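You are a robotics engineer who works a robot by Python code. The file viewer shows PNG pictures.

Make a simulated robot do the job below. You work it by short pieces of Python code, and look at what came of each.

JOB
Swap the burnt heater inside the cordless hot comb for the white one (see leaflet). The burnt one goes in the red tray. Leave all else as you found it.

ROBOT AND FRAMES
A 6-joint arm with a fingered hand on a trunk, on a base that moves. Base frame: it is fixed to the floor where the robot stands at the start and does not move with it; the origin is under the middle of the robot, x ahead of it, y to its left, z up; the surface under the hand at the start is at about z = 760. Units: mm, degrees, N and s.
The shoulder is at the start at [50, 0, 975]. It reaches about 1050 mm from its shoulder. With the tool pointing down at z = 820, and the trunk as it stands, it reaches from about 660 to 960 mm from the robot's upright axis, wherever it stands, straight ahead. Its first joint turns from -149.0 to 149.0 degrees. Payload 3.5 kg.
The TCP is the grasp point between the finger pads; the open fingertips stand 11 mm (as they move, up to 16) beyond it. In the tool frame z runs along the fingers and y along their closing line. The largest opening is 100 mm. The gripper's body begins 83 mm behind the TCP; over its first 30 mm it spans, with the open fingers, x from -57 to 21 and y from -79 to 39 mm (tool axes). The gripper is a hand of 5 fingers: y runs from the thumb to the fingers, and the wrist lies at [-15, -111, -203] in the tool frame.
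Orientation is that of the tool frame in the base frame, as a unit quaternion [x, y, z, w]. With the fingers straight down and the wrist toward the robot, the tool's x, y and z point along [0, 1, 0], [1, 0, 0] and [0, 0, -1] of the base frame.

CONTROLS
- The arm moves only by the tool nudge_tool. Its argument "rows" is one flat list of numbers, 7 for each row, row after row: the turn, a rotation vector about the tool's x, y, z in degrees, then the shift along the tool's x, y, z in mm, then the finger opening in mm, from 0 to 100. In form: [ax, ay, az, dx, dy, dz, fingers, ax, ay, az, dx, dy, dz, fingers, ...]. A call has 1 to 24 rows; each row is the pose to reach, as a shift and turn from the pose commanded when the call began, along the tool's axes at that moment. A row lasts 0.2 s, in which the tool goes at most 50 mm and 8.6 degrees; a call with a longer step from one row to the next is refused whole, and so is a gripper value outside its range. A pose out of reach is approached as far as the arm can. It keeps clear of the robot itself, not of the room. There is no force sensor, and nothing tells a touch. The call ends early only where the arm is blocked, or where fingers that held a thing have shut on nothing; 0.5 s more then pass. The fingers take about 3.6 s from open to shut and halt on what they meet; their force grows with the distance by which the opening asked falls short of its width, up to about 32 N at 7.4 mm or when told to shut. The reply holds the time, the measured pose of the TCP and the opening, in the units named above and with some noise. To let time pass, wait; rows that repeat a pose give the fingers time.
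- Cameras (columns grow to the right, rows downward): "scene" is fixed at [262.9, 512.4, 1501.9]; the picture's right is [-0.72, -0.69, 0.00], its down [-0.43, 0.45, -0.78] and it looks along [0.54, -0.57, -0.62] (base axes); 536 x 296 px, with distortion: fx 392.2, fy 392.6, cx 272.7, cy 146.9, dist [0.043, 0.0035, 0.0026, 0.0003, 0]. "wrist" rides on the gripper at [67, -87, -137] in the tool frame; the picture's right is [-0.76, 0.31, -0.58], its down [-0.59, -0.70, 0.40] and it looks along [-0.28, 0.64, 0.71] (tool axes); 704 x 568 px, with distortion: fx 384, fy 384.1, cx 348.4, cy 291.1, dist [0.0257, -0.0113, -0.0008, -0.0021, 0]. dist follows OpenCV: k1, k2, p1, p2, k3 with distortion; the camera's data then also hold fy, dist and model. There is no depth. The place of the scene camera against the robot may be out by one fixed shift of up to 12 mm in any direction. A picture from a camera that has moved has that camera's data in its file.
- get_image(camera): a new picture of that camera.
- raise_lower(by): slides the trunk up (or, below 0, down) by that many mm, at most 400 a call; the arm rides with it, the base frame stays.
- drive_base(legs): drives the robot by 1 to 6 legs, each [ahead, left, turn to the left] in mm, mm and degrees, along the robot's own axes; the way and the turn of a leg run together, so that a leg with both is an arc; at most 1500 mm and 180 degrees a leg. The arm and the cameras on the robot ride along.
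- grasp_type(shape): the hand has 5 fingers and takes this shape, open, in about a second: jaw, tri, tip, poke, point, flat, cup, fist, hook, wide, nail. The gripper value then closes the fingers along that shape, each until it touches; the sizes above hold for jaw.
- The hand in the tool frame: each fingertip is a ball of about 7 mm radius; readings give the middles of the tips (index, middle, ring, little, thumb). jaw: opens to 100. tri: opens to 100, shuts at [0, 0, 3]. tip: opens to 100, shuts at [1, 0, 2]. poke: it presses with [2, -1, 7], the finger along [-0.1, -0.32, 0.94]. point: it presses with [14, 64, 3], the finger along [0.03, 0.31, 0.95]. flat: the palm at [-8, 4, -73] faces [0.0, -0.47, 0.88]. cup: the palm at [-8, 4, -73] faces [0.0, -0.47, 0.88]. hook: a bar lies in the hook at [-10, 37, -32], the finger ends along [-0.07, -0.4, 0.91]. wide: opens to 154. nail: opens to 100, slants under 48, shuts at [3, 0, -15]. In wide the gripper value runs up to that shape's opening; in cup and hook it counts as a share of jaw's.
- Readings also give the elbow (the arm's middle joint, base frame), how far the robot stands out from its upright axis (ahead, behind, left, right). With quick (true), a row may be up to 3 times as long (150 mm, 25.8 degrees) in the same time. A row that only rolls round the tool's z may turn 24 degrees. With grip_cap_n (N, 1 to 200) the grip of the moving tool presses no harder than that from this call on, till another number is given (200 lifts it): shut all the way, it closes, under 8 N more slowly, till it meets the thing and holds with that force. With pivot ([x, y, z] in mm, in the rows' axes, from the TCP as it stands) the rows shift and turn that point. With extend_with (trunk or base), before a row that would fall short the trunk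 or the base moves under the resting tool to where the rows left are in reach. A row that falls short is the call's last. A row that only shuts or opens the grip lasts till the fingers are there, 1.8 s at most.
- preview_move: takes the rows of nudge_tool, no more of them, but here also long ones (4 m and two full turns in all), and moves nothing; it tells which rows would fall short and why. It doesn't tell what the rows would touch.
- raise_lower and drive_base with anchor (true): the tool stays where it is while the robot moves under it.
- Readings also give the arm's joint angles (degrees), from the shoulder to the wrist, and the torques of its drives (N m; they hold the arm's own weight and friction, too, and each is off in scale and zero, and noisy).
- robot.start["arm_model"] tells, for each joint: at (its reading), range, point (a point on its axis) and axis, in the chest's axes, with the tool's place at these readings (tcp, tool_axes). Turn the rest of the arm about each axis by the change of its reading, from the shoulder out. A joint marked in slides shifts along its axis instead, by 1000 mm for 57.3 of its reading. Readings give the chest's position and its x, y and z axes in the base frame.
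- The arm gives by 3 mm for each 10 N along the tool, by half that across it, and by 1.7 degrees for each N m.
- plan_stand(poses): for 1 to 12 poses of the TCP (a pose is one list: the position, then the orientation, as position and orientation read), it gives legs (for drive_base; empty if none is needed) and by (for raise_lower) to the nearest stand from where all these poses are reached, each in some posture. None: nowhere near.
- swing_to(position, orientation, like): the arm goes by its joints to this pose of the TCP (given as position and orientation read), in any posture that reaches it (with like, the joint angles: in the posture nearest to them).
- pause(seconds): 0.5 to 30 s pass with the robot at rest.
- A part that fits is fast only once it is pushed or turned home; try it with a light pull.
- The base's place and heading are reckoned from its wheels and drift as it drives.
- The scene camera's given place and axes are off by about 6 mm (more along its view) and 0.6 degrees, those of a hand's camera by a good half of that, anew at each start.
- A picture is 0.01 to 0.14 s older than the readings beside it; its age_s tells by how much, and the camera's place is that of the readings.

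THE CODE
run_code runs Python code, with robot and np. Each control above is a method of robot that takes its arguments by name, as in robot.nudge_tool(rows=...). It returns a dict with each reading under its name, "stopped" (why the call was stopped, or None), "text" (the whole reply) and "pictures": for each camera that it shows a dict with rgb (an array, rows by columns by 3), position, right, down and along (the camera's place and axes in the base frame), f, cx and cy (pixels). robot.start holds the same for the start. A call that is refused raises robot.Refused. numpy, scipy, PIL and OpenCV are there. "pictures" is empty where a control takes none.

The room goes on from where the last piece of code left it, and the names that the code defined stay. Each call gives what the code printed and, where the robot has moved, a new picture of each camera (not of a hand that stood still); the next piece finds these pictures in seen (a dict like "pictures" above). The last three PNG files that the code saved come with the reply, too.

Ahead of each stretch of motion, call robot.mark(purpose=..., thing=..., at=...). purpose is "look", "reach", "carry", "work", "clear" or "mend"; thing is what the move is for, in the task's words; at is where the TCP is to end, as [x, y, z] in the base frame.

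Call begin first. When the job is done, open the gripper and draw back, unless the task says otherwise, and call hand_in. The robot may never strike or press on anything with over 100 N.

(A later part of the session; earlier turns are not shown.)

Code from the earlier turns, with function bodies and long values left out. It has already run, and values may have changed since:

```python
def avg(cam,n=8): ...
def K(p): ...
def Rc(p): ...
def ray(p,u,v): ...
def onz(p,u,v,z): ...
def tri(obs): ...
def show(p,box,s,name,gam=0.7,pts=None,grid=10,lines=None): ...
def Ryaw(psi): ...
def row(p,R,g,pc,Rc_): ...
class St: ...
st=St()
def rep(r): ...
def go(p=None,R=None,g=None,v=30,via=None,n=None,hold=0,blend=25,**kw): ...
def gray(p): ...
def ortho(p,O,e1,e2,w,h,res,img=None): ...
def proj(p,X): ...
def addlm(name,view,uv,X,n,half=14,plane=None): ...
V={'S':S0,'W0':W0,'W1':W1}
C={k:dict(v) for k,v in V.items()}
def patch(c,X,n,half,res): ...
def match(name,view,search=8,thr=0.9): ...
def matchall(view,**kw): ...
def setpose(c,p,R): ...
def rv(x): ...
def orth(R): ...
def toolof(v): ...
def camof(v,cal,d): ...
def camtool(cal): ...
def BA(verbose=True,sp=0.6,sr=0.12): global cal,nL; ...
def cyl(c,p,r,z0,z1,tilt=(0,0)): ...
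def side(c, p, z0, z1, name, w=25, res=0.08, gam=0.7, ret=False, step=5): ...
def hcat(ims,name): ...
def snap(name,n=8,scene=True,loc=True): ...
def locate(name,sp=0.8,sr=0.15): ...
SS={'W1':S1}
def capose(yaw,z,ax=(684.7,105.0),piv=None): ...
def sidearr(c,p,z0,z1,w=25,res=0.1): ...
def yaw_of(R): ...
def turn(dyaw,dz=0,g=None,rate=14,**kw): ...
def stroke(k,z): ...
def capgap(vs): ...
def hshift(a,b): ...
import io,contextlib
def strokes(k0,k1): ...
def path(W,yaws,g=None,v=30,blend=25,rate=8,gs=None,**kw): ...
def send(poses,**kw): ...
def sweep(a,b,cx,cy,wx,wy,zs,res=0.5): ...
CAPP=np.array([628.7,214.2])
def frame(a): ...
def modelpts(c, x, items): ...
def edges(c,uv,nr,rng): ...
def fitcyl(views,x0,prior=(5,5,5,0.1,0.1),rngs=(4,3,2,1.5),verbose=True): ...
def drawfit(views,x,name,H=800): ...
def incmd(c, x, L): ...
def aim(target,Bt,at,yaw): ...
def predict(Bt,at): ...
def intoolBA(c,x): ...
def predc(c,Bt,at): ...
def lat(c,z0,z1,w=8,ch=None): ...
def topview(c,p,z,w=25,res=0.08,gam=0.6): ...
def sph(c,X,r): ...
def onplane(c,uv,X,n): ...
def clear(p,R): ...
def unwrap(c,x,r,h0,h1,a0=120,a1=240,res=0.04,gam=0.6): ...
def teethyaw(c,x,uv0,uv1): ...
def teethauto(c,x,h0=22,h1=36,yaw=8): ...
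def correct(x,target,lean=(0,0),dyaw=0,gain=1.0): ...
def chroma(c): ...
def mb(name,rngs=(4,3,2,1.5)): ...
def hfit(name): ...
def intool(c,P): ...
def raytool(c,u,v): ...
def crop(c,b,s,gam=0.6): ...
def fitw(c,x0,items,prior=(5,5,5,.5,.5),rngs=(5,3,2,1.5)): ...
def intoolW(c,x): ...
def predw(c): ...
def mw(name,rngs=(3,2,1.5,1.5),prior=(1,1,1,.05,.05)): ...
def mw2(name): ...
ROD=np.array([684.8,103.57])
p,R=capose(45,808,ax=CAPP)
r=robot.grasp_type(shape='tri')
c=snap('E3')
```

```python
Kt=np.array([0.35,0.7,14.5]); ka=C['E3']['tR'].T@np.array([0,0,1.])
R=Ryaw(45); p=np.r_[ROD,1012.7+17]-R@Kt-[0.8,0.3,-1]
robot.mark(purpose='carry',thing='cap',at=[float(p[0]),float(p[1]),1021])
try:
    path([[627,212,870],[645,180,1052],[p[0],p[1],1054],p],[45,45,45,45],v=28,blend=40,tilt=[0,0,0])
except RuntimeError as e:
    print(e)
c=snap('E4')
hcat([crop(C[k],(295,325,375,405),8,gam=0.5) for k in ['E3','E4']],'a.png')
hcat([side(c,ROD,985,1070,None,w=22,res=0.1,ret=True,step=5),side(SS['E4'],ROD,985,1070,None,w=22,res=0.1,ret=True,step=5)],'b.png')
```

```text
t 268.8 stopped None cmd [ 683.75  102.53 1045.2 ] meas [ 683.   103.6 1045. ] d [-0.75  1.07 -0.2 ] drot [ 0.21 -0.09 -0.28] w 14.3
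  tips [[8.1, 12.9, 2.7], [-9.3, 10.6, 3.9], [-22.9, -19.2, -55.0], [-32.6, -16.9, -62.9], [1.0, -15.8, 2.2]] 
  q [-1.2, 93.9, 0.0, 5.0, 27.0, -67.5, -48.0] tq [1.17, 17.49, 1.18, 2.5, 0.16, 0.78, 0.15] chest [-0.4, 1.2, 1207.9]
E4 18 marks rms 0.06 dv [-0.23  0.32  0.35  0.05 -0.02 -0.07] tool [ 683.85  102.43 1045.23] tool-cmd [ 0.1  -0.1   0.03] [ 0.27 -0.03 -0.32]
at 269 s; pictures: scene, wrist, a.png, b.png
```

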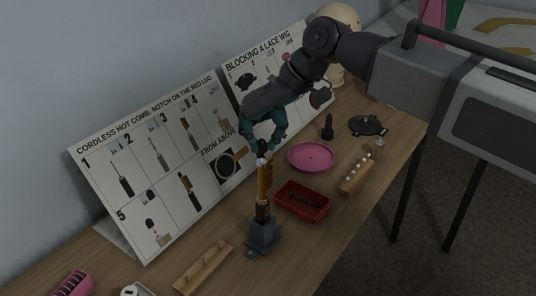

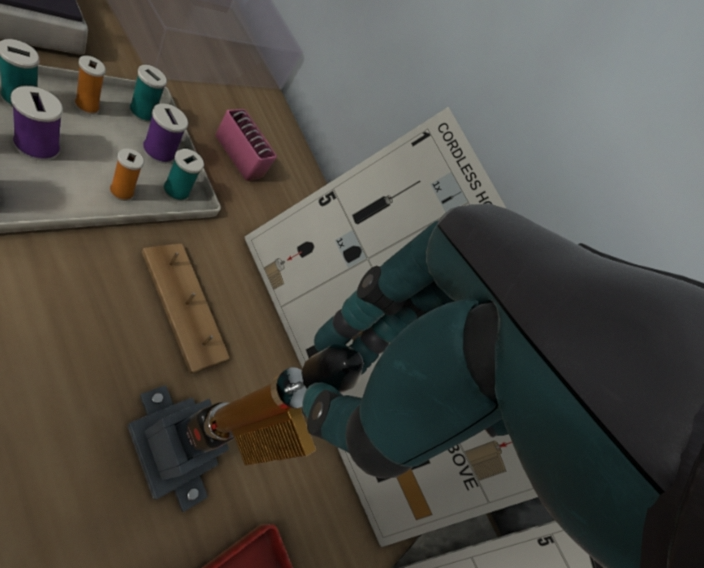

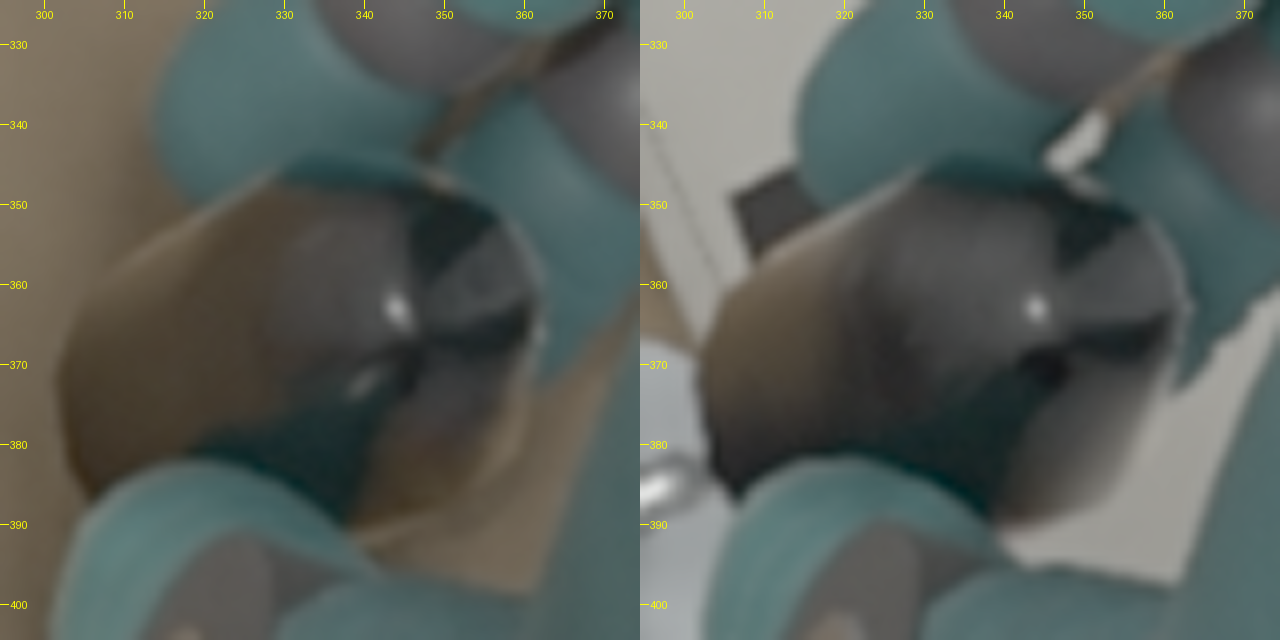

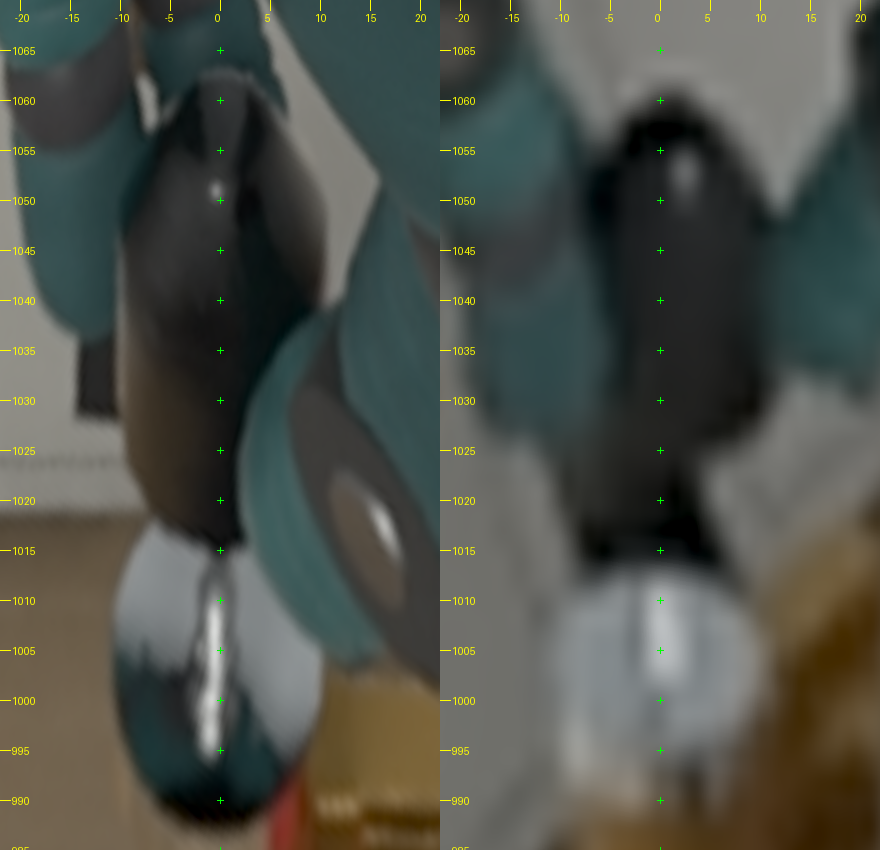

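```python
ROD=np.array([684.6,103.65])
go(st.p+[0.2,0.3,-16],v=6)
c=snap('E5'); print('cap bottom',c['tp']+c['tR']@Kt)
def v2(k,z0=985,z1=1055): hcat([side(C[k],ROD,z0,z1,None,w=22,res=0.1,ret=True,step=5),side(SS[k],ROD,z0,z1,None,w=22,res=0.1,ret=True,step=5)],'b.png')
v2('E5')
```

```text
t 269.9 stopped None cmd [ 683.95  102.83 1029.2 ] meas [ 684.3  103.2 1028.3] d [ 0.35  0.37 -0.9 ] drot [ 0.21 -0.09 -0.28] w 14.3
  tips [[8.1, 12.9, 2.7], [-9.3, 10.6, 3.9], [-22.9, -19.2, -55.0], [-32.6, -16.9, -62.9], [1.0, -15.8, 2.2]] 
  q [-1.2, 92.2, 0.0, 4.9, 27.2, -66.0, -48.8] tq [1.1, 17.34, 1.66, 2.12, 0.26, 0.79, 0.03] chest [-0.4, 1.2, 1207.9]
E5 19 marks rms 0.06 dv [-0.23 -0.48  0.47 -0.03  0.03 -0.04] tool [ 684.28  102.67 1028.72] tool-cmd [ 0.33 -0.16 -0.48] [ 0.21 -0.07 -0.33]
cap bottom [ 684.55  103.47 1014.23]
at 270 s; pictures: scene, wrist, b.png
```

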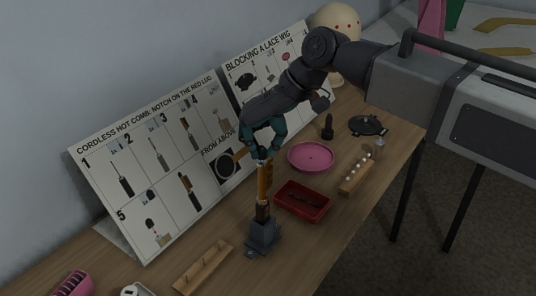

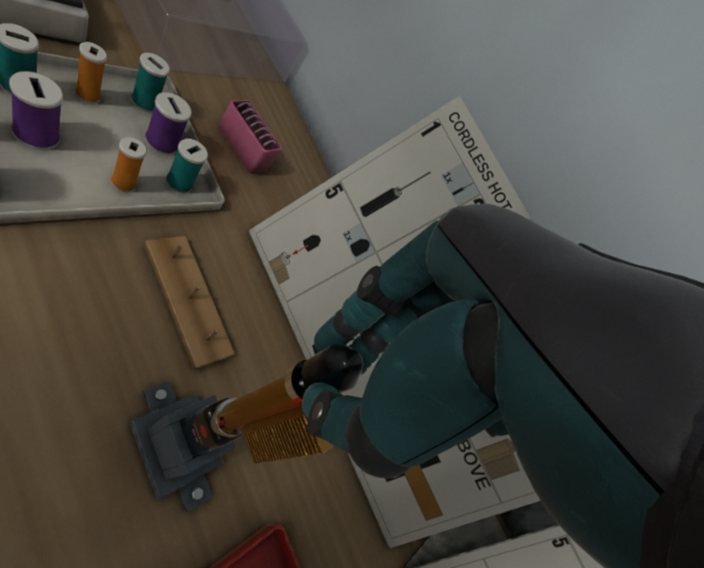

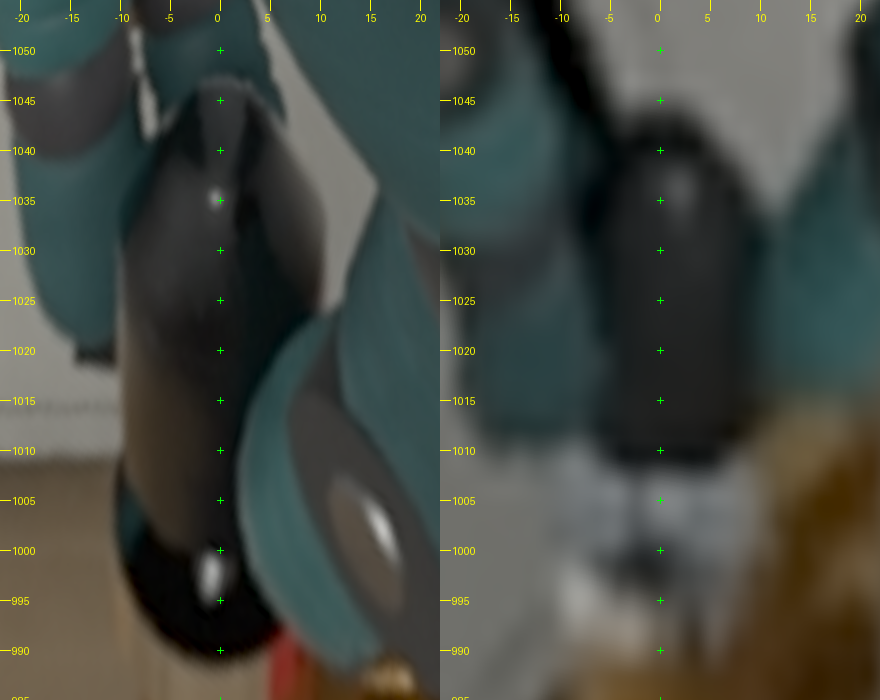

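```python
p0=st.p.copy()
send([(p0+[0,0,-z],st.R,0) for z in (2.3,4.7,7)])
c=snap('E6'); print('cap bottom',c['tp']+c['tR']@Kt)
v2('E6',980,1050)
hcat([crop(C[k],(285,325,375,415),6,gam=0.5) for k in ['E5','E6']],'a.png')
```

```text
t 270.7 stopped None cmd [ 683.95  102.83 1022.2 ] meas [ 684.3  102.2 1020.3] d [ 0.35 -0.63 -1.9 ] drot [ 0.21 -0.09 -0.28] w 14.2
  tips [[7.5, 12.2, 2.7], [-9.3, 10.6, 3.9], [-22.9, -19.2, -55.0], [-32.6, -16.9, -62.9], [1.0, -15.8, 2.2]] 
  q [-1.2, 91.5, 0.0, 5.0, 27.4, -65.3, -49.2] tq [1.08, 18.09, 1.37, 0.89, 0.32, 0.62, 0.03] chest [-0.3, 1.2, 1207.9]
E6 20 marks rms 0.08 dv [ 0.5  -0.27  0.19 -0.06  0.01 -0.05] tool [ 684.67  102.92 1020.85] tool-cmd [ 0.72  0.09 -1.35] [ 0.21 -0.04 -0.31]
cap bottom [ 684.93  103.71 1006.35]
at 271 s; pictures: scene, wrist, b.png, a.png
```

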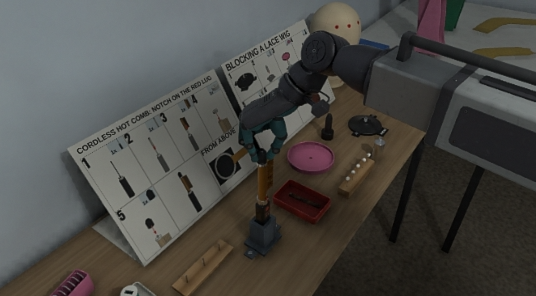

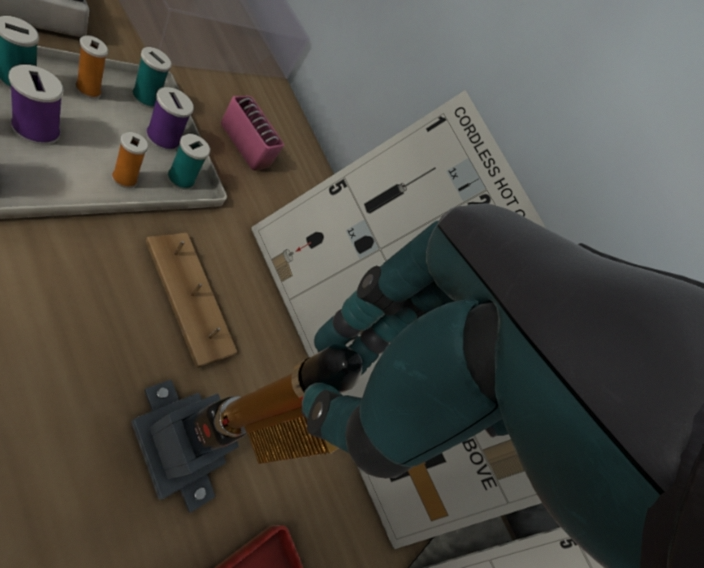

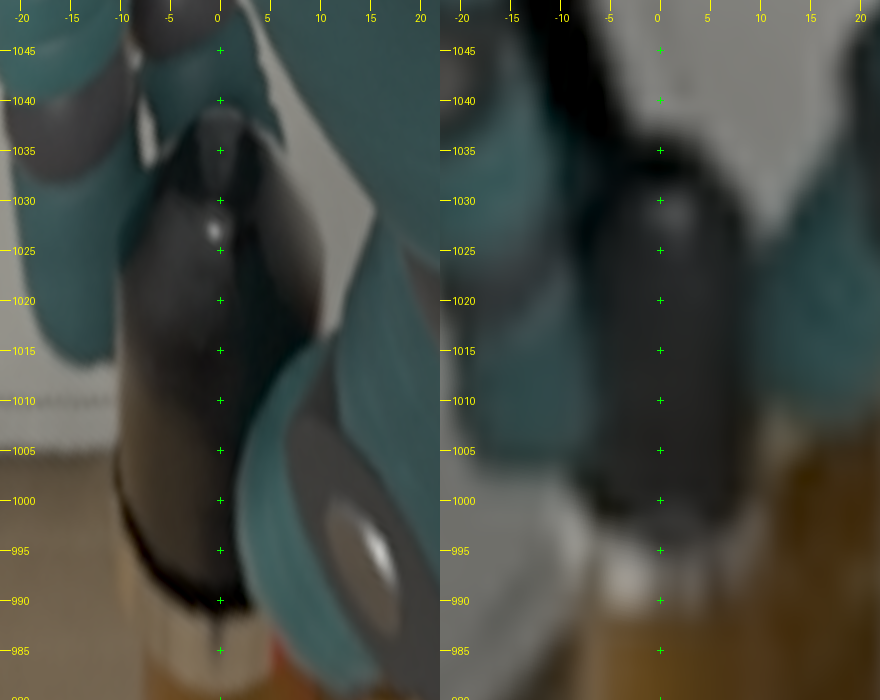

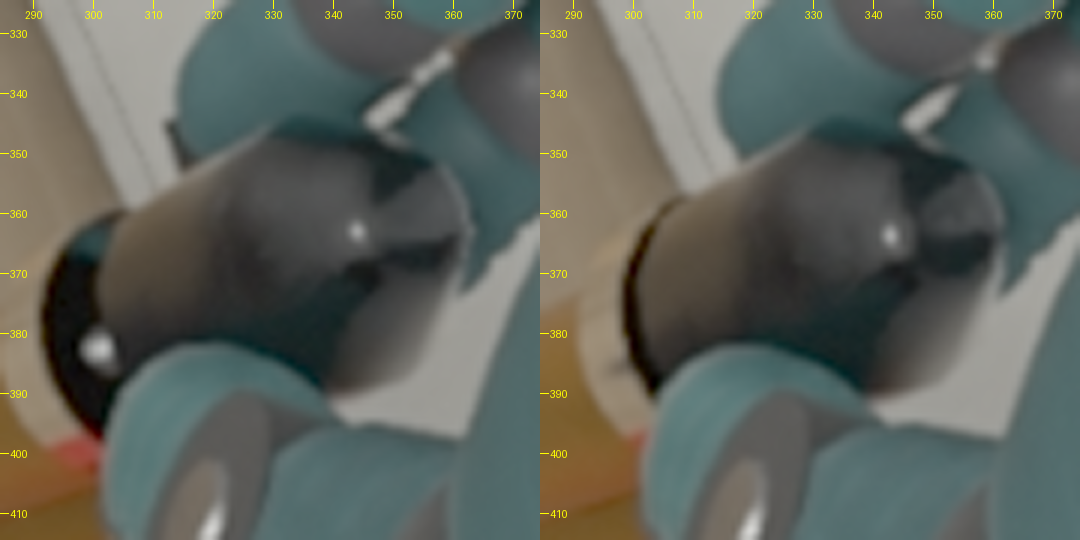

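```python
ks=['W2','W14','U4a','U6a','U8a','E6']
hcat([side(C[k],ROD,975,1045,None,w=14,res=0.1,ret=True,step=5) for k in ks],'a.png')
hcat([side(SS[k],ROD,975,1045,None,w=14,res=0.1,ret=True,step=5) for k in ks],'b.png')
```

```text
at 271 s; pictures: a.png, b.png
```

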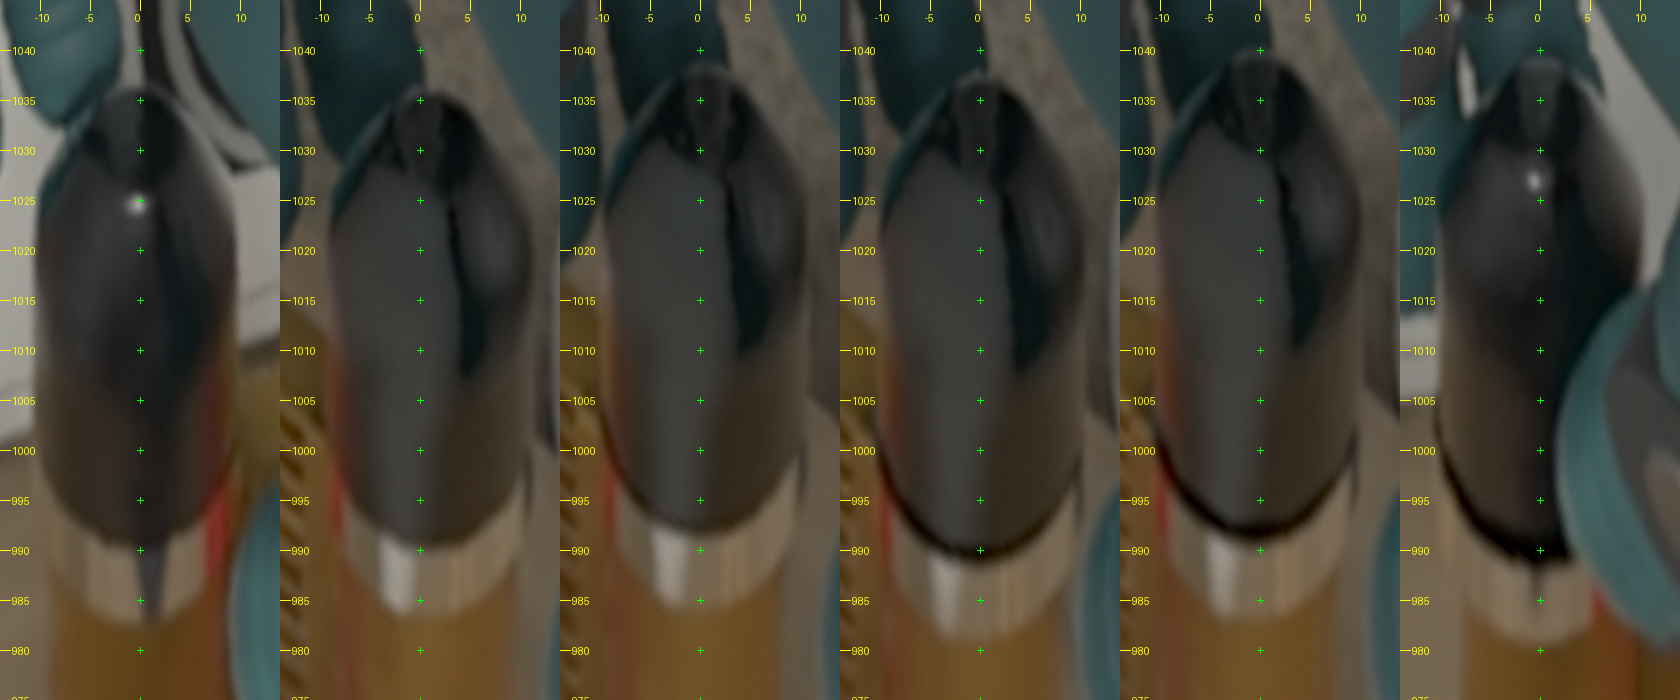

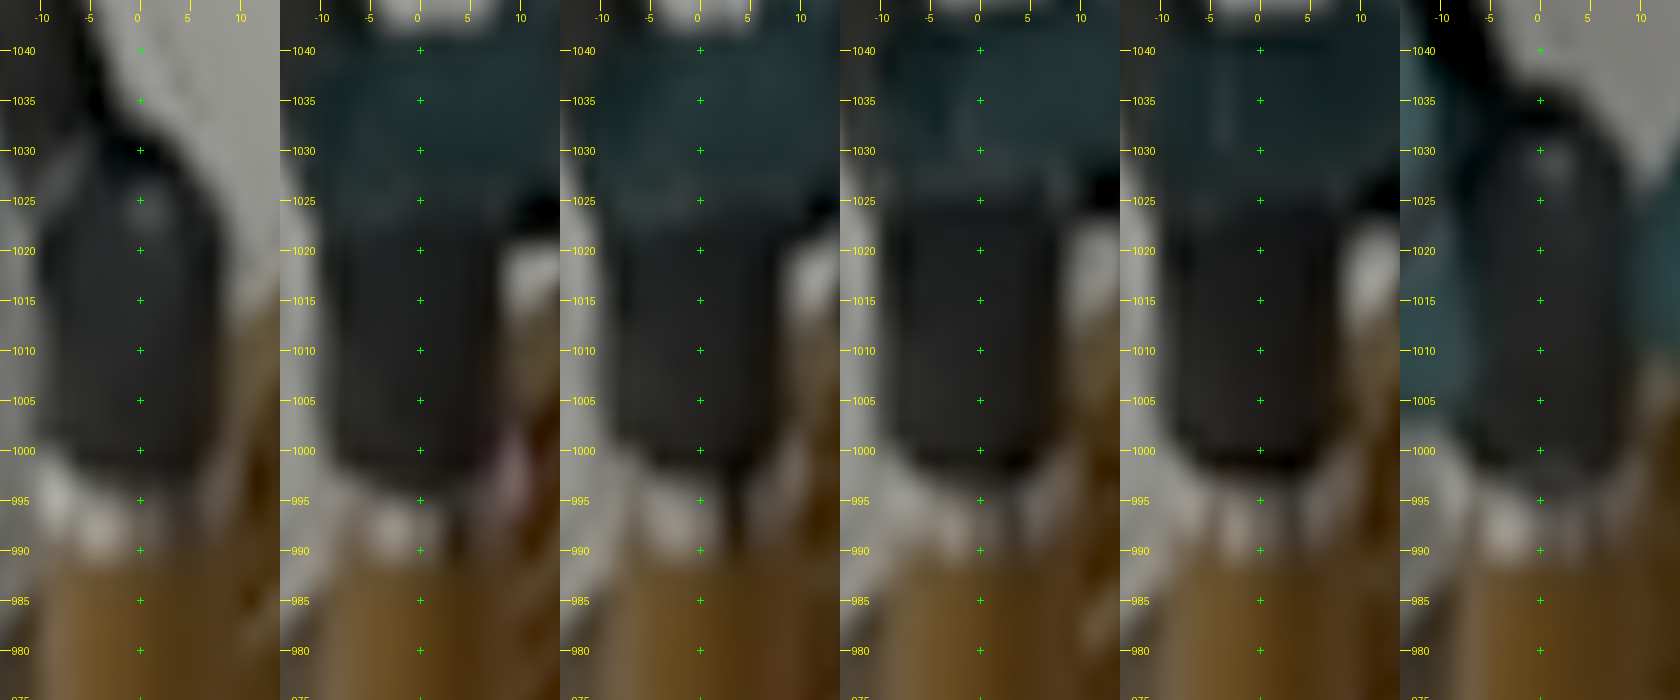

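```python
robot.mark(purpose='work',thing='cap',at=[684,104,1018])
PIV=np.array([0.3,0.7,0])
r=turn(-145,dz=-1.3,rate=14)
c=snap('F1b'); print('cap bottom',c['tp']+c['tR']@Kt, hshift('E6','F1b'))
ks=['W14','U8a','E6','F1b']
hcat([side(C[k],ROD,975,1045,None,w=16,res=0.1,ret=True,step=5) for k in ks],'a.png')
```

```text
t 274.1 stopped None cmd [ 684.06  104.28 1020.9 ] meas [ 684.5  104.2 1018.8] d [ 0.44 -0.08 -2.1 ] drot [ 0.01  0.11 -0.33] w 14.8
  tips [[7.5, 12.2, 2.7], [-9.7, 10.1, 2.1], [-22.9, -19.2, -55.0], [-32.6, -16.9, -62.9], [1.0, -15.8, 2.2]] 
  q [-18.6, 91.1, 0.0, 11.3, -33.6, -108.0, 113.1] tq [1.15, 18.68, 1.19, 1.08, -0.59, 0.17, 0.09] chest [-0.6, 1.5, 1208.0]
F1b 1 marks rms 0.03 dv [ 1.02  1.27 -0.48  0.2  -0.15  0.03] tool [ 684.83  105.07 1019.69] tool-cmd [ 0.77  0.8  -1.21] [ 0.15 -0.07 -0.38]
cap bottom [ 685.06  104.36 1005.19] (np.float64(-0.25), np.float64(-1.0), 0.94)
at 274 s; pictures: scene, wrist, a.png
```

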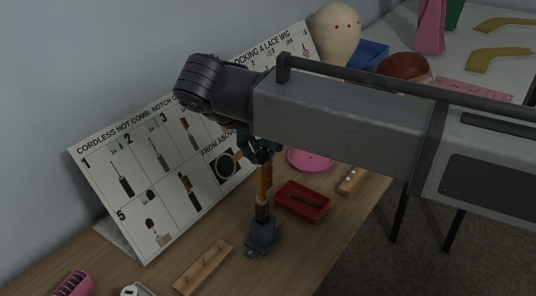

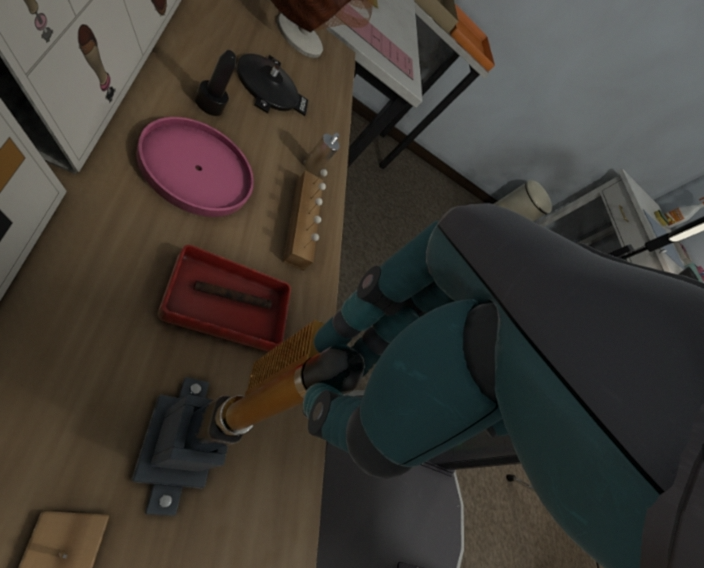

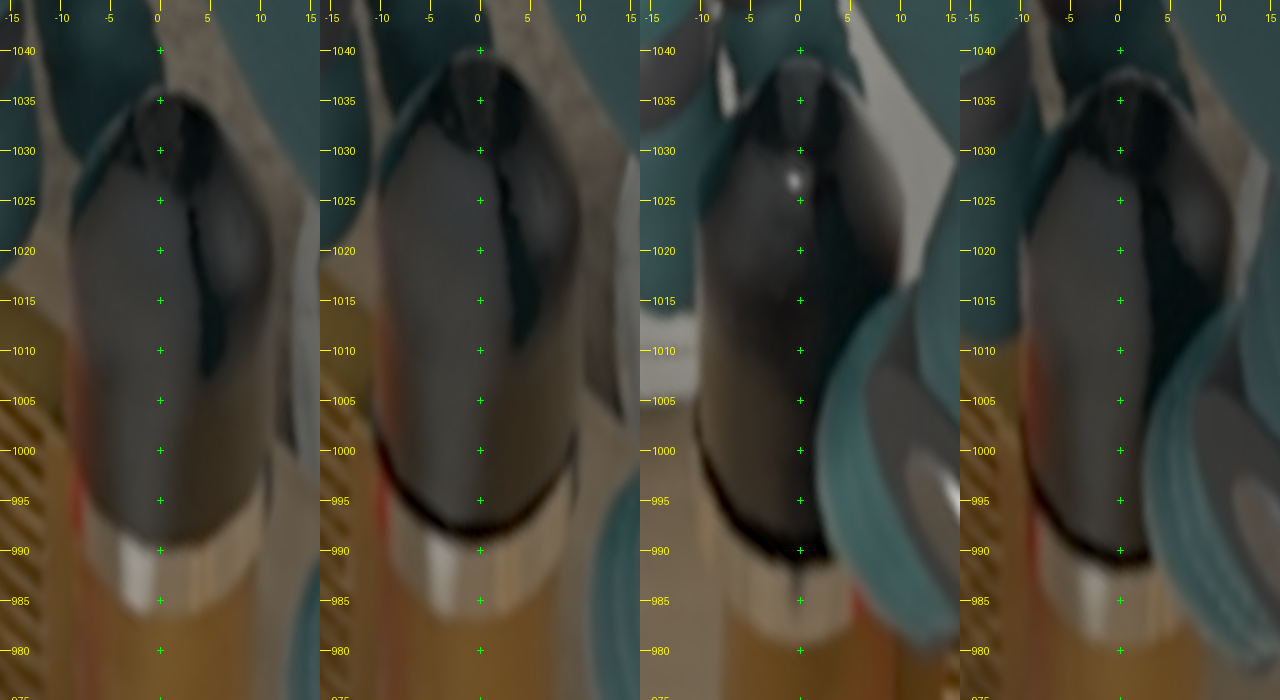

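```python
PIV=np.array([0.1,1.4,0])
for k in ['W14','U4a','U6a','U8a']: print(k,V[k]['r']['joint torques'])
def caplen(k):
    c=C[k]; A=sidearr(c,ROD,980,1045,w=14,res=0.1); return A
def tstroke(k,up=0.8,dz=-1.3,cap=10,ang=230,back=230):
    go(g=32,n=1)
    turn(back,dz=up,rate=20)
    snap('F%da'%k)
    go(g=0,n=1,grip_cap_n=cap)
    if st.r['gripper_width']<10: raise RuntimeError('grip')
    turn(-ang,dz=dz,rate=14)
    snap('F%db'%k)
tstroke(2)
ks=['W14','U8a','F1b','F2a','F2b']
hcat([side(C[k],ROD,975,1045,None,w=16,res=0.1,ret=True,step=5) for k in ks],'a.png')
```

```text
W14 [0.62, 19.06, 1.13, 1.07, -1.02, -0.08, 0.06]
U4a [1.13, 19.26, 1.28, 1.17, -1.05, -0.2, 0.03]
U6a [1.24, 19.81, 1.66, -0.02, -1.1, -0.19, 0.08]
U8a [1.55, 19.84, 1.63, 1.25, -1.06, -0.28, 0.06]
t 275.8 stopped None cmd [ 684.06  104.28 1020.9 ] meas [ 684.8  106.  1017.9] d [ 0.74  1.72 -3.  ] drot [ 0.01  0.11 -0.21] w 34.1
  tips [[7.6, 22.7, 4.3], [-8.6, 22.2, 4.1], [-22.9, -17.4, -42.1], [-33.2, -17.6, -51.6], [-0.4, -23.9, 3.1]] 
  q [-18.6, 91.1, 0.0, 11.2, -33.5, -107.9, 113.0] tq [0.77, 20.7, 1.15, 0.88, -1.06, -0.08, 0.05] chest [-0.3, 1.6, 1207.9]
t 279.3 stopped None cmd [ 684.89  101.87 1021.7 ] meas [ 686.   100.  1020.3] d [ 1.11 -1.87 -1.4 ] drot [-0.15  0.07  0.24] w 34.1
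  tips [[7.6, 22.7, 4.3], [-8.6, 22.2, 4.1], [-24.2, -15.4, -41.6], [-33.4, -15.8, -48.6], [-0.4, -23.9, 3.1]] 
  q [-2.0, 91.2, 0.0, 13.7, 30.8, -112.9, -121.6] tq [2.11, 21.0, 1.06, 1.94, 0.19, -0.43, 0.19] chest [-0.1, 1.3, 1207.9]
F2a 3 marks rms 0.05 dv [ 2.23 -0.14 -0.15 -0.01 -0.13 -0.23] tool [ 685.99  101.13 1020.75] tool-cmd [ 1.1  -0.74 -0.95] [-0.27 -0.2   0.04]
t 281.2 stopped None cmd [ 684.89  101.87 1021.7 ] meas [ 686.  100. 1020.] d [ 1.11 -1.87 -1.7 ] drot [-0.15  0.07  0.13] w 17.7
  tips [[8.8, 13.2, 3.3], [-9.0, 16.5, 3.1], [-22.4, -17.9, -46.9], [-32.5, -18.4, -56.6], [-0.3, -14.0, 1.6]] 
  q [-2.0, 91.2, 0.0, 13.7, 30.8, -112.9, -121.4] tq [1.24, 21.8, 1.35, 1.73, 0.41, -0.36, 0.13] chest [-0.1, 1.3, 1207.9]
t 286.0 stopped None cmd [ 684.06  104.28 1020.4 ] meas [ 682.9  103.6 1020.4] d [-1.16 -0.68 -0.  ] drot [ 0.23 -0.02  0.02] w 15.6
  tips [[8.1, 12.0, 2.4], [-8.7, 15.2, 3.4], [-23.1, -19.0, -55.2], [-31.9, -16.9, -63.6], [-0.3, -14.0, 1.6]] 
  q [-18.5, 91.2, 0.0, 11.1, -33.4, -107.6, 112.8] tq [2.07, 19.6, 1.35, 0.62, -0.99, -0.34, 0.06] chest [-0.2, 1.6, 1207.9]
F2b 1 marks rms 0.03 dv [ 1.15  1.45 -0.52  0.22 -0.16  0.03] tool [ 683.49  104.21 1018.08] tool-cmd [-0.57 -0.06 -2.32] [ 0.51 -0.18  0.09]
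at 286 s; pictures: scene, wrist, a.png
```

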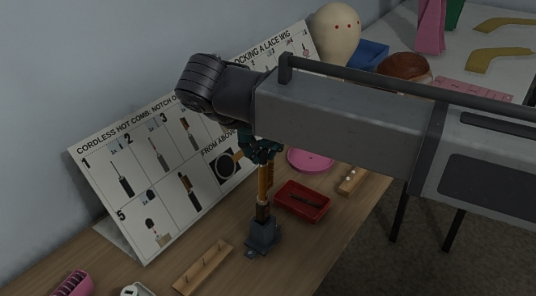

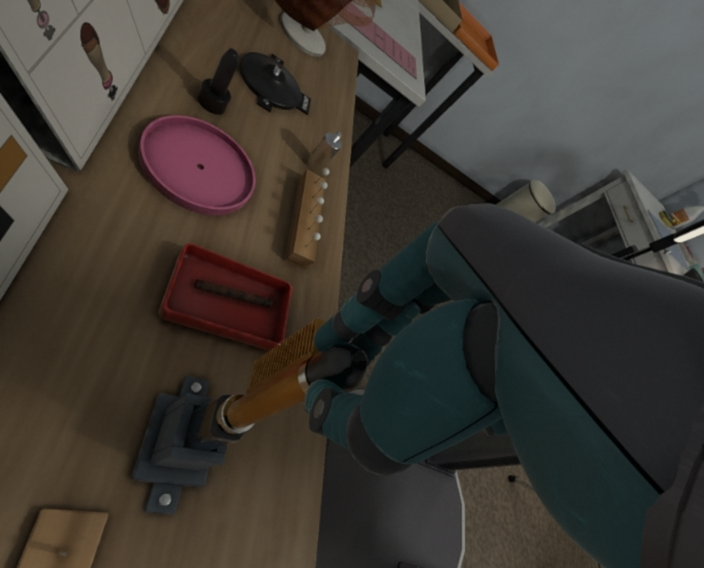

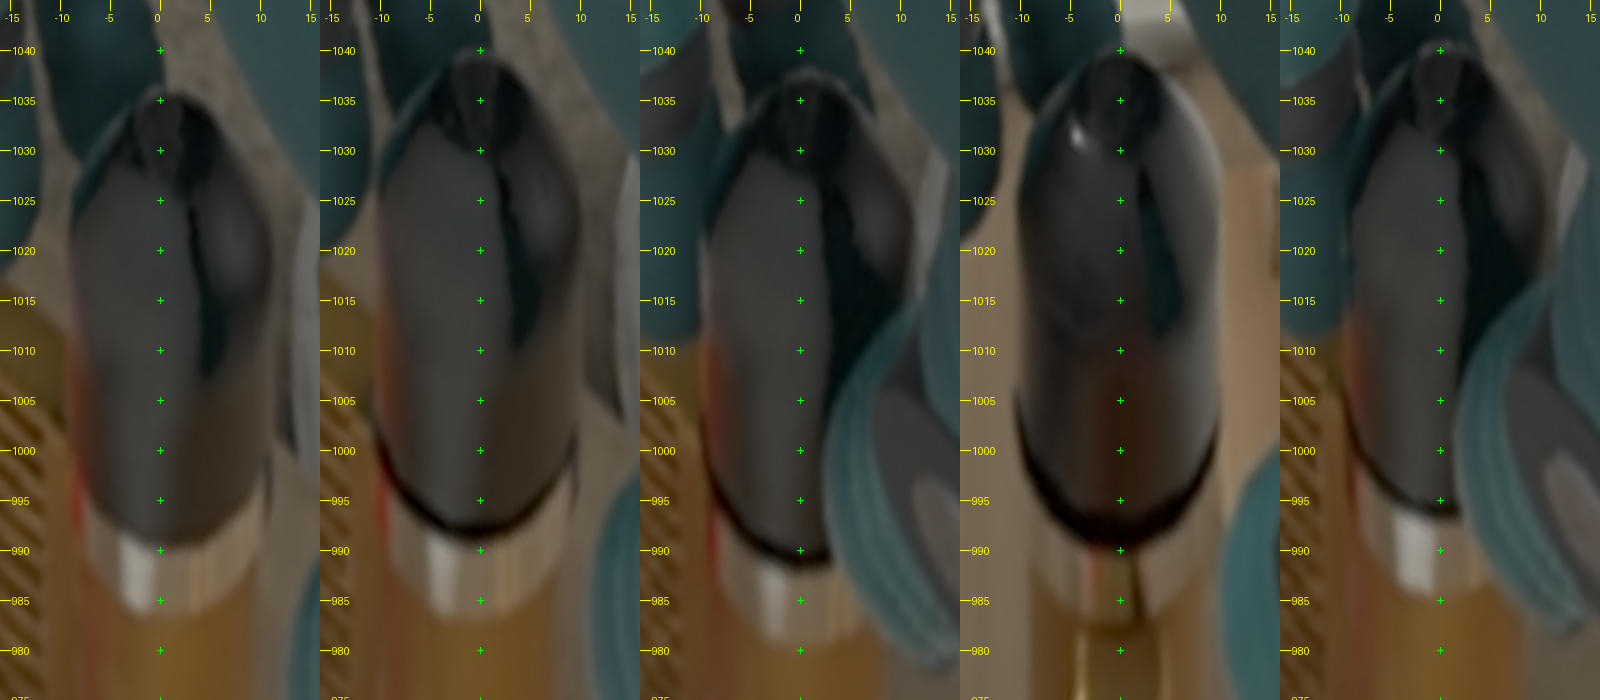

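```python
def turn(dyaw,dz=0,g=None,rate=14,sh=(0,0),**kw):
    g=st.g if g is None else g
    n=int(min(24,np.ceil(1.29*abs(dyaw)/rate))); t=np.arange(1,n+1)/n; f=0.5*t+0.5*(0.5-0.5*np.cos(np.pi*t))
    rows=[]
    for x in f: rows+=[0,0,-dyaw*x,sh[0]*x,sh[1]*x,-dz*x,g]
    rows=[float(x) for x in rows]
    r=robot.nudge_tool(rows=rows,pivot=[float(x) for x in PIV],**kw)
    cpt=st.p+st.R@(PIV+[sh[0],sh[1],0]); st.R=rv([0,0,dyaw])@st.R; st.p=cpt+[0,0,dz]-st.R@PIV; st.g=g
    rep(r)
    if r['stopped']: print(r['text']); raise RuntimeError('stopped')
    return r
def tstroke(k,up=0.6,dz=-1.05,cap=10,ang=230,back=230,sh=(0,0)):
    with contextlib.redirect_stdout(io.StringIO()) as f:
        go(g=32,n=1); snap('F%do'%(k-1))
        turn(back,dz=up,rate=20,sh=sh)
        snap('F%da'%k)
        go(g=0,n=1,grip_cap_n=cap); r0=st.r
        if st.r['gripper_width']<10: raise RuntimeError('grip')
        turn(-ang,dz=dz,rate=14)
        snap('F%db'%k)
    print(k,st.p,C['F%db'%k]['tp'],st.r['joint torques'],r0['gripper_width'],st.r['gripper_width'],[st.r['fingertips'][i] for i in (0,1,4)])
old=PIV.copy(); PIV=np.array([0,2.5,0])
tstroke(3,sh=(old-PIV)[:2]); tstroke(4)
ks=['W14','F2o','F3o','F4b','F2a','F3a','F4a']
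hcat([side(C[k],ROD,975,1045,None,w=13,res=0.1,ret=True,step=5) for k in ks],'a.png')
```

```text
3 [ 684.35  105.34 1019.95] [ 685.17  106.34 1018.14] [1.12, 19.77, 1.13, 0.65, -0.61, -0.26, 0.07] 14.4 12.6 [[8.1, 11.9, 2.8], [-8.9, 11.8, 3.6], [-0.2, -13.7, 2.1]]
4 [ 684.35  105.34 1019.5 ] [ 685.29  106.06 1018.57] [1.09, 19.01, 1.2, 0.46, -1.05, -0.27, 0.03] 14.4 13.8 [[8.4, 12.3, 3.1], [-8.9, 14.1, 2.8], [-1.3, -15.2, 3.4]]
at 310 s; pictures: scene, wrist, a.png
```

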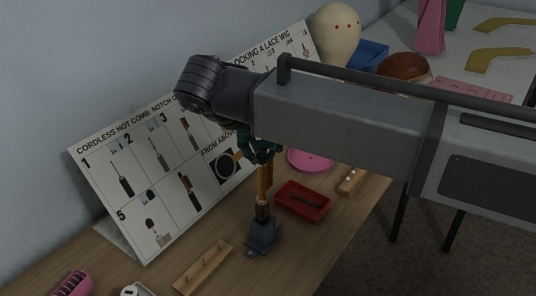

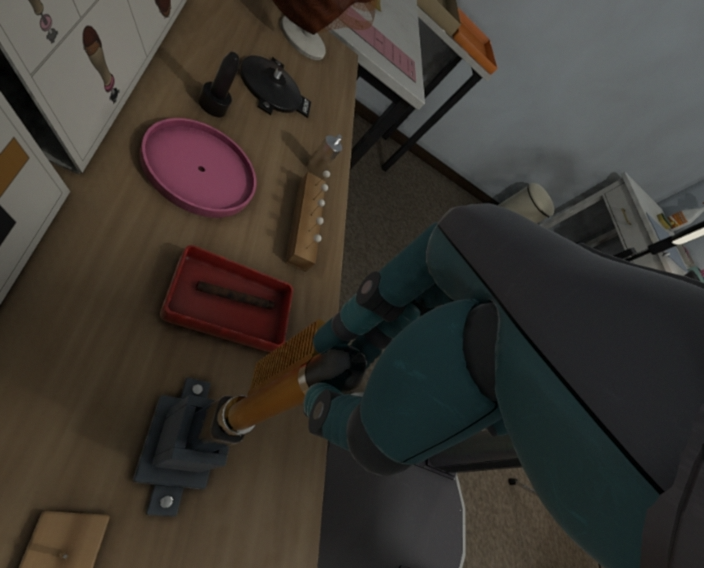

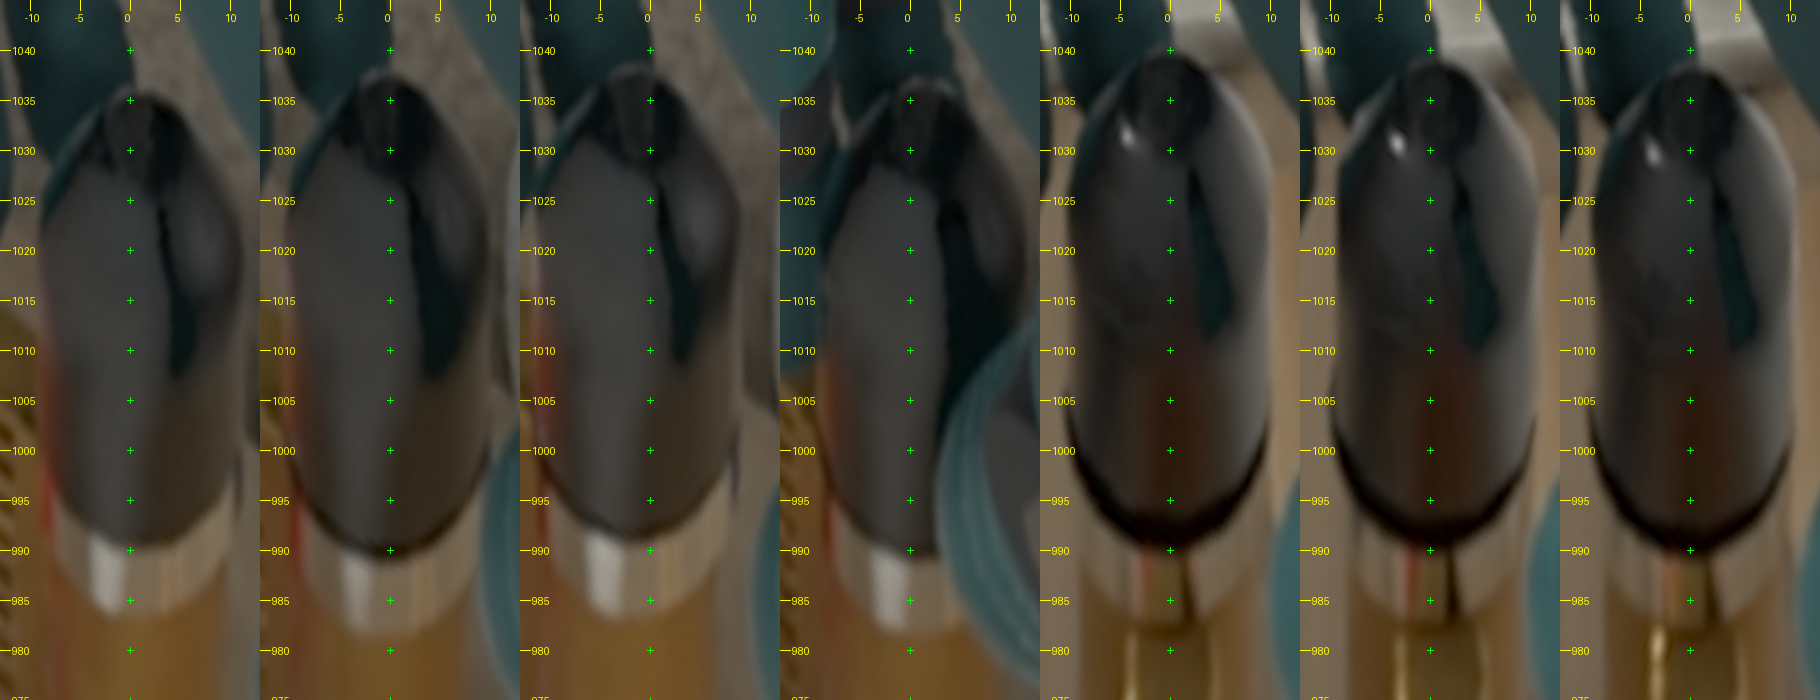

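```python
for k in (5,6,7):
    tstroke(k)
    if abs(st.r['joint torques'][6]-0.06)>0.12 or st.r['gripper_width']<10: break
ks=['W14','F4o','F%do'%(k-1),'F%db'%k,'F4a','F5a','F%da'%k]
hcat([side(C[k],ROD,975,1045,None,w=13,res=0.1,ret=True,step=5) for k in ks],'a.png')
for k in ['W9','W10','W11','W14','W15','W16','W17','W18','W19','W21','W22']: print(k,round(yaw_of(V[k]['cmd'][1])),V[k]['r']['joint torques'],V[k]['r']['gripper_width'])
```

```text
5 [ 684.35  105.34 1019.05] [ 683.97  105.94 1016.7 ] [0.99, 20.61, 1.62, 1.97, -1.24, -0.22, 0.16] 14.9 14.1 [[7.3, 14.2, 3.3], [-7.7, 13.7, 3.8], [0.3, -13.0, 1.8]]
6 [ 684.35  105.34 1018.6 ] [ 685.04  105.97 1017.22] [0.76, 19.83, 1.61, 1.37, -0.86, 0.02, 0.19] 13.6 12.1 [[9.5, 13.5, 3.9], [-9.0, 12.1, 3.5], [-0.2, -13.9, 3.0]]
W9 30 [1.08, 17.31, 1.49, 10.93, 0.07, 0.89, 0.07] 14.7
W10 30 [1.26, 20.49, 1.36, 13.0, 0.2, 1.31, 0.04] 12.7
W11 62 [1.92, 21.04, 1.51, 12.32, 0.71, 0.79, 0.2] 14.2
W14 -100 [0.62, 19.06, 1.13, 1.07, -1.02, -0.08, 0.06] 35.7
W15 -100 [0.88, 20.49, 0.98, 1.58, -1.03, -0.11, 0.1] 13.7
W16 130 [1.85, 22.99, 1.47, 1.58, 0.58, -0.55, 0.14] 13.7
W17 -100 [1.75, 20.41, 1.0, 0.69, -0.97, -0.12, 0.03] 32.5
W18 -100 [0.82, 20.22, 1.44, 0.91, -0.99, -0.12, 0.11] 15.6
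W19 130 [0.86, 24.33, 1.44, 1.0, 0.5, -0.61, 0.14] 14.8
W21 -100 [1.38, 20.25, 1.26, 0.99, -1.04, -0.06, 0.09] 16.1
W22 130 [1.52, 23.45, 1.23, 1.34, 0.45, -0.53, 0.22] 13.4
at 334 s; pictures: scene, wrist, a.png
```

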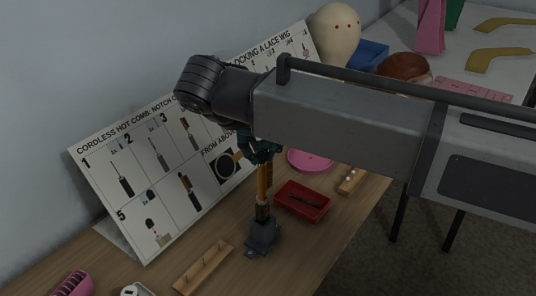

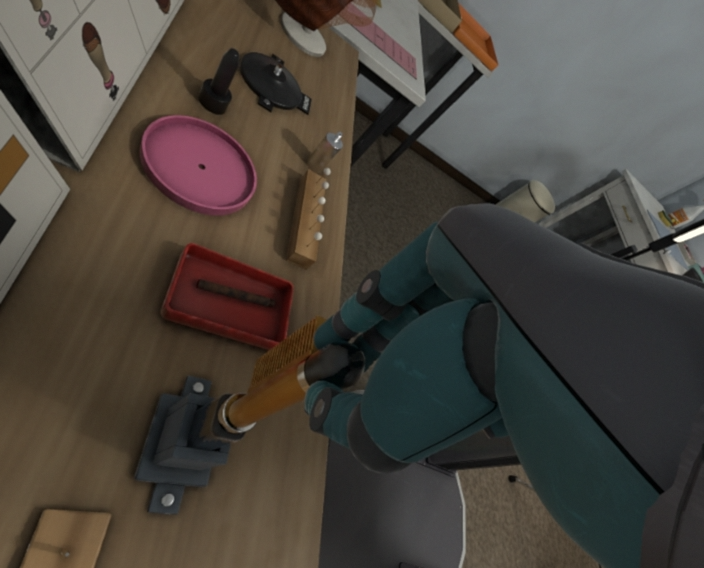

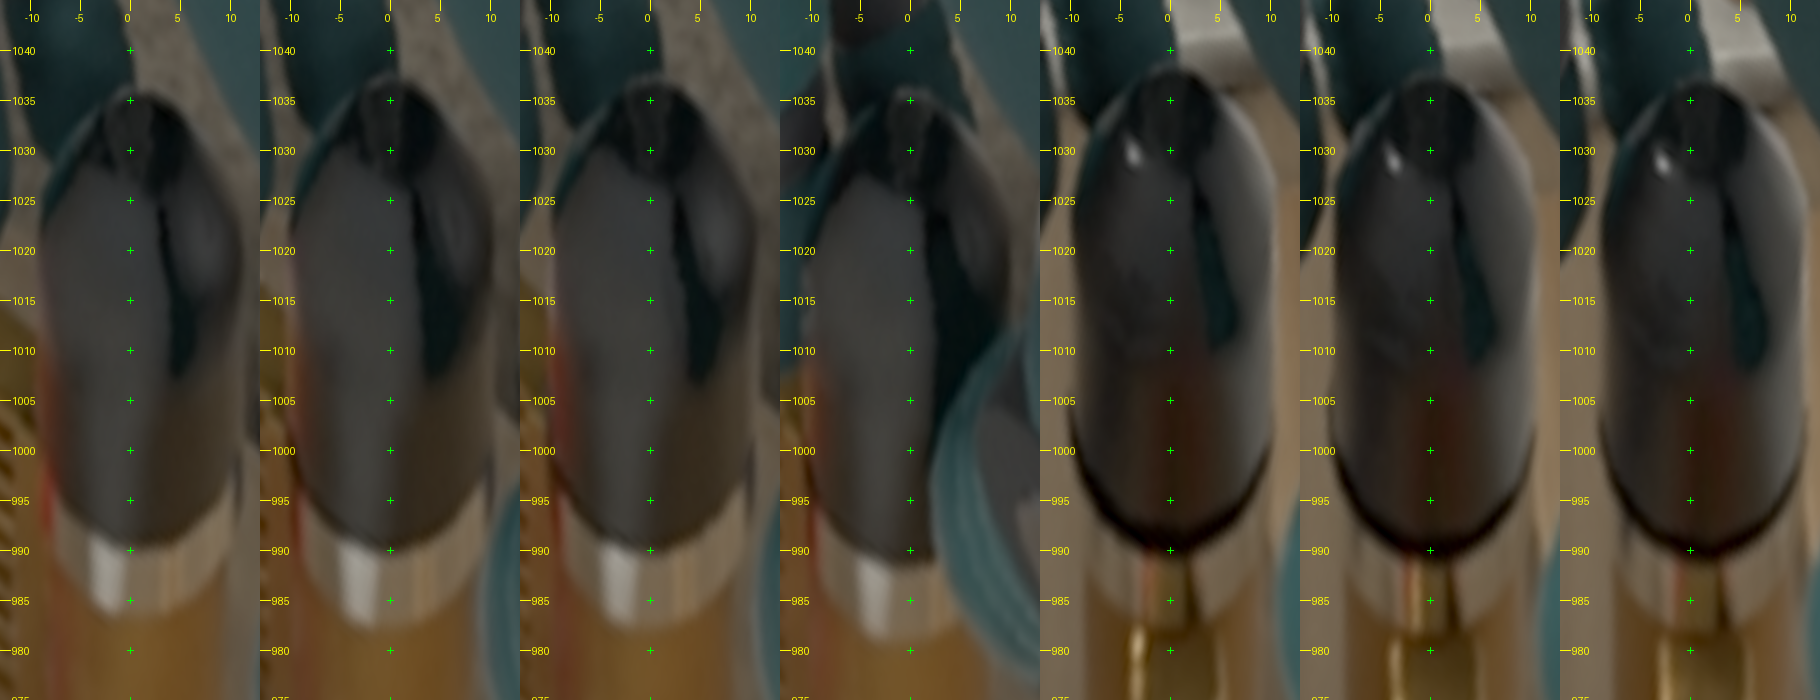

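```python
def tqavg(n=12):
    T=np.array([robot.get_image(camera='scene')['joint torques'] for i in range(n)]); return T.mean(0),T.std(0)
try: print(tqavg())
except Exception as e: print('no',e)
tstroke(7)
try: print(tqavg())
except Exception as e: print('no',e)
ks=['W14','F6o','F7b','F5a','F6a','F7a']
hcat([side(C[k],ROD,975,1045,None,w=13,res=0.1,ret=True,step=5) for k in ks],'a.png')
```

```text
no 'joint torques'
7 [ 684.35  105.34 1018.15] [ 684.51  106.39 1016.99] [0.46, 19.42, 1.45, 1.18, -0.83, -0.19, 0.07] 13.0 12.5 [[8.7, 11.9, 3.6], [-8.3, 14.2, 3.5], [1.0, -14.6, 3.0]]
no 'joint torques'
at 345 s; pictures: scene, wrist, a.png
```

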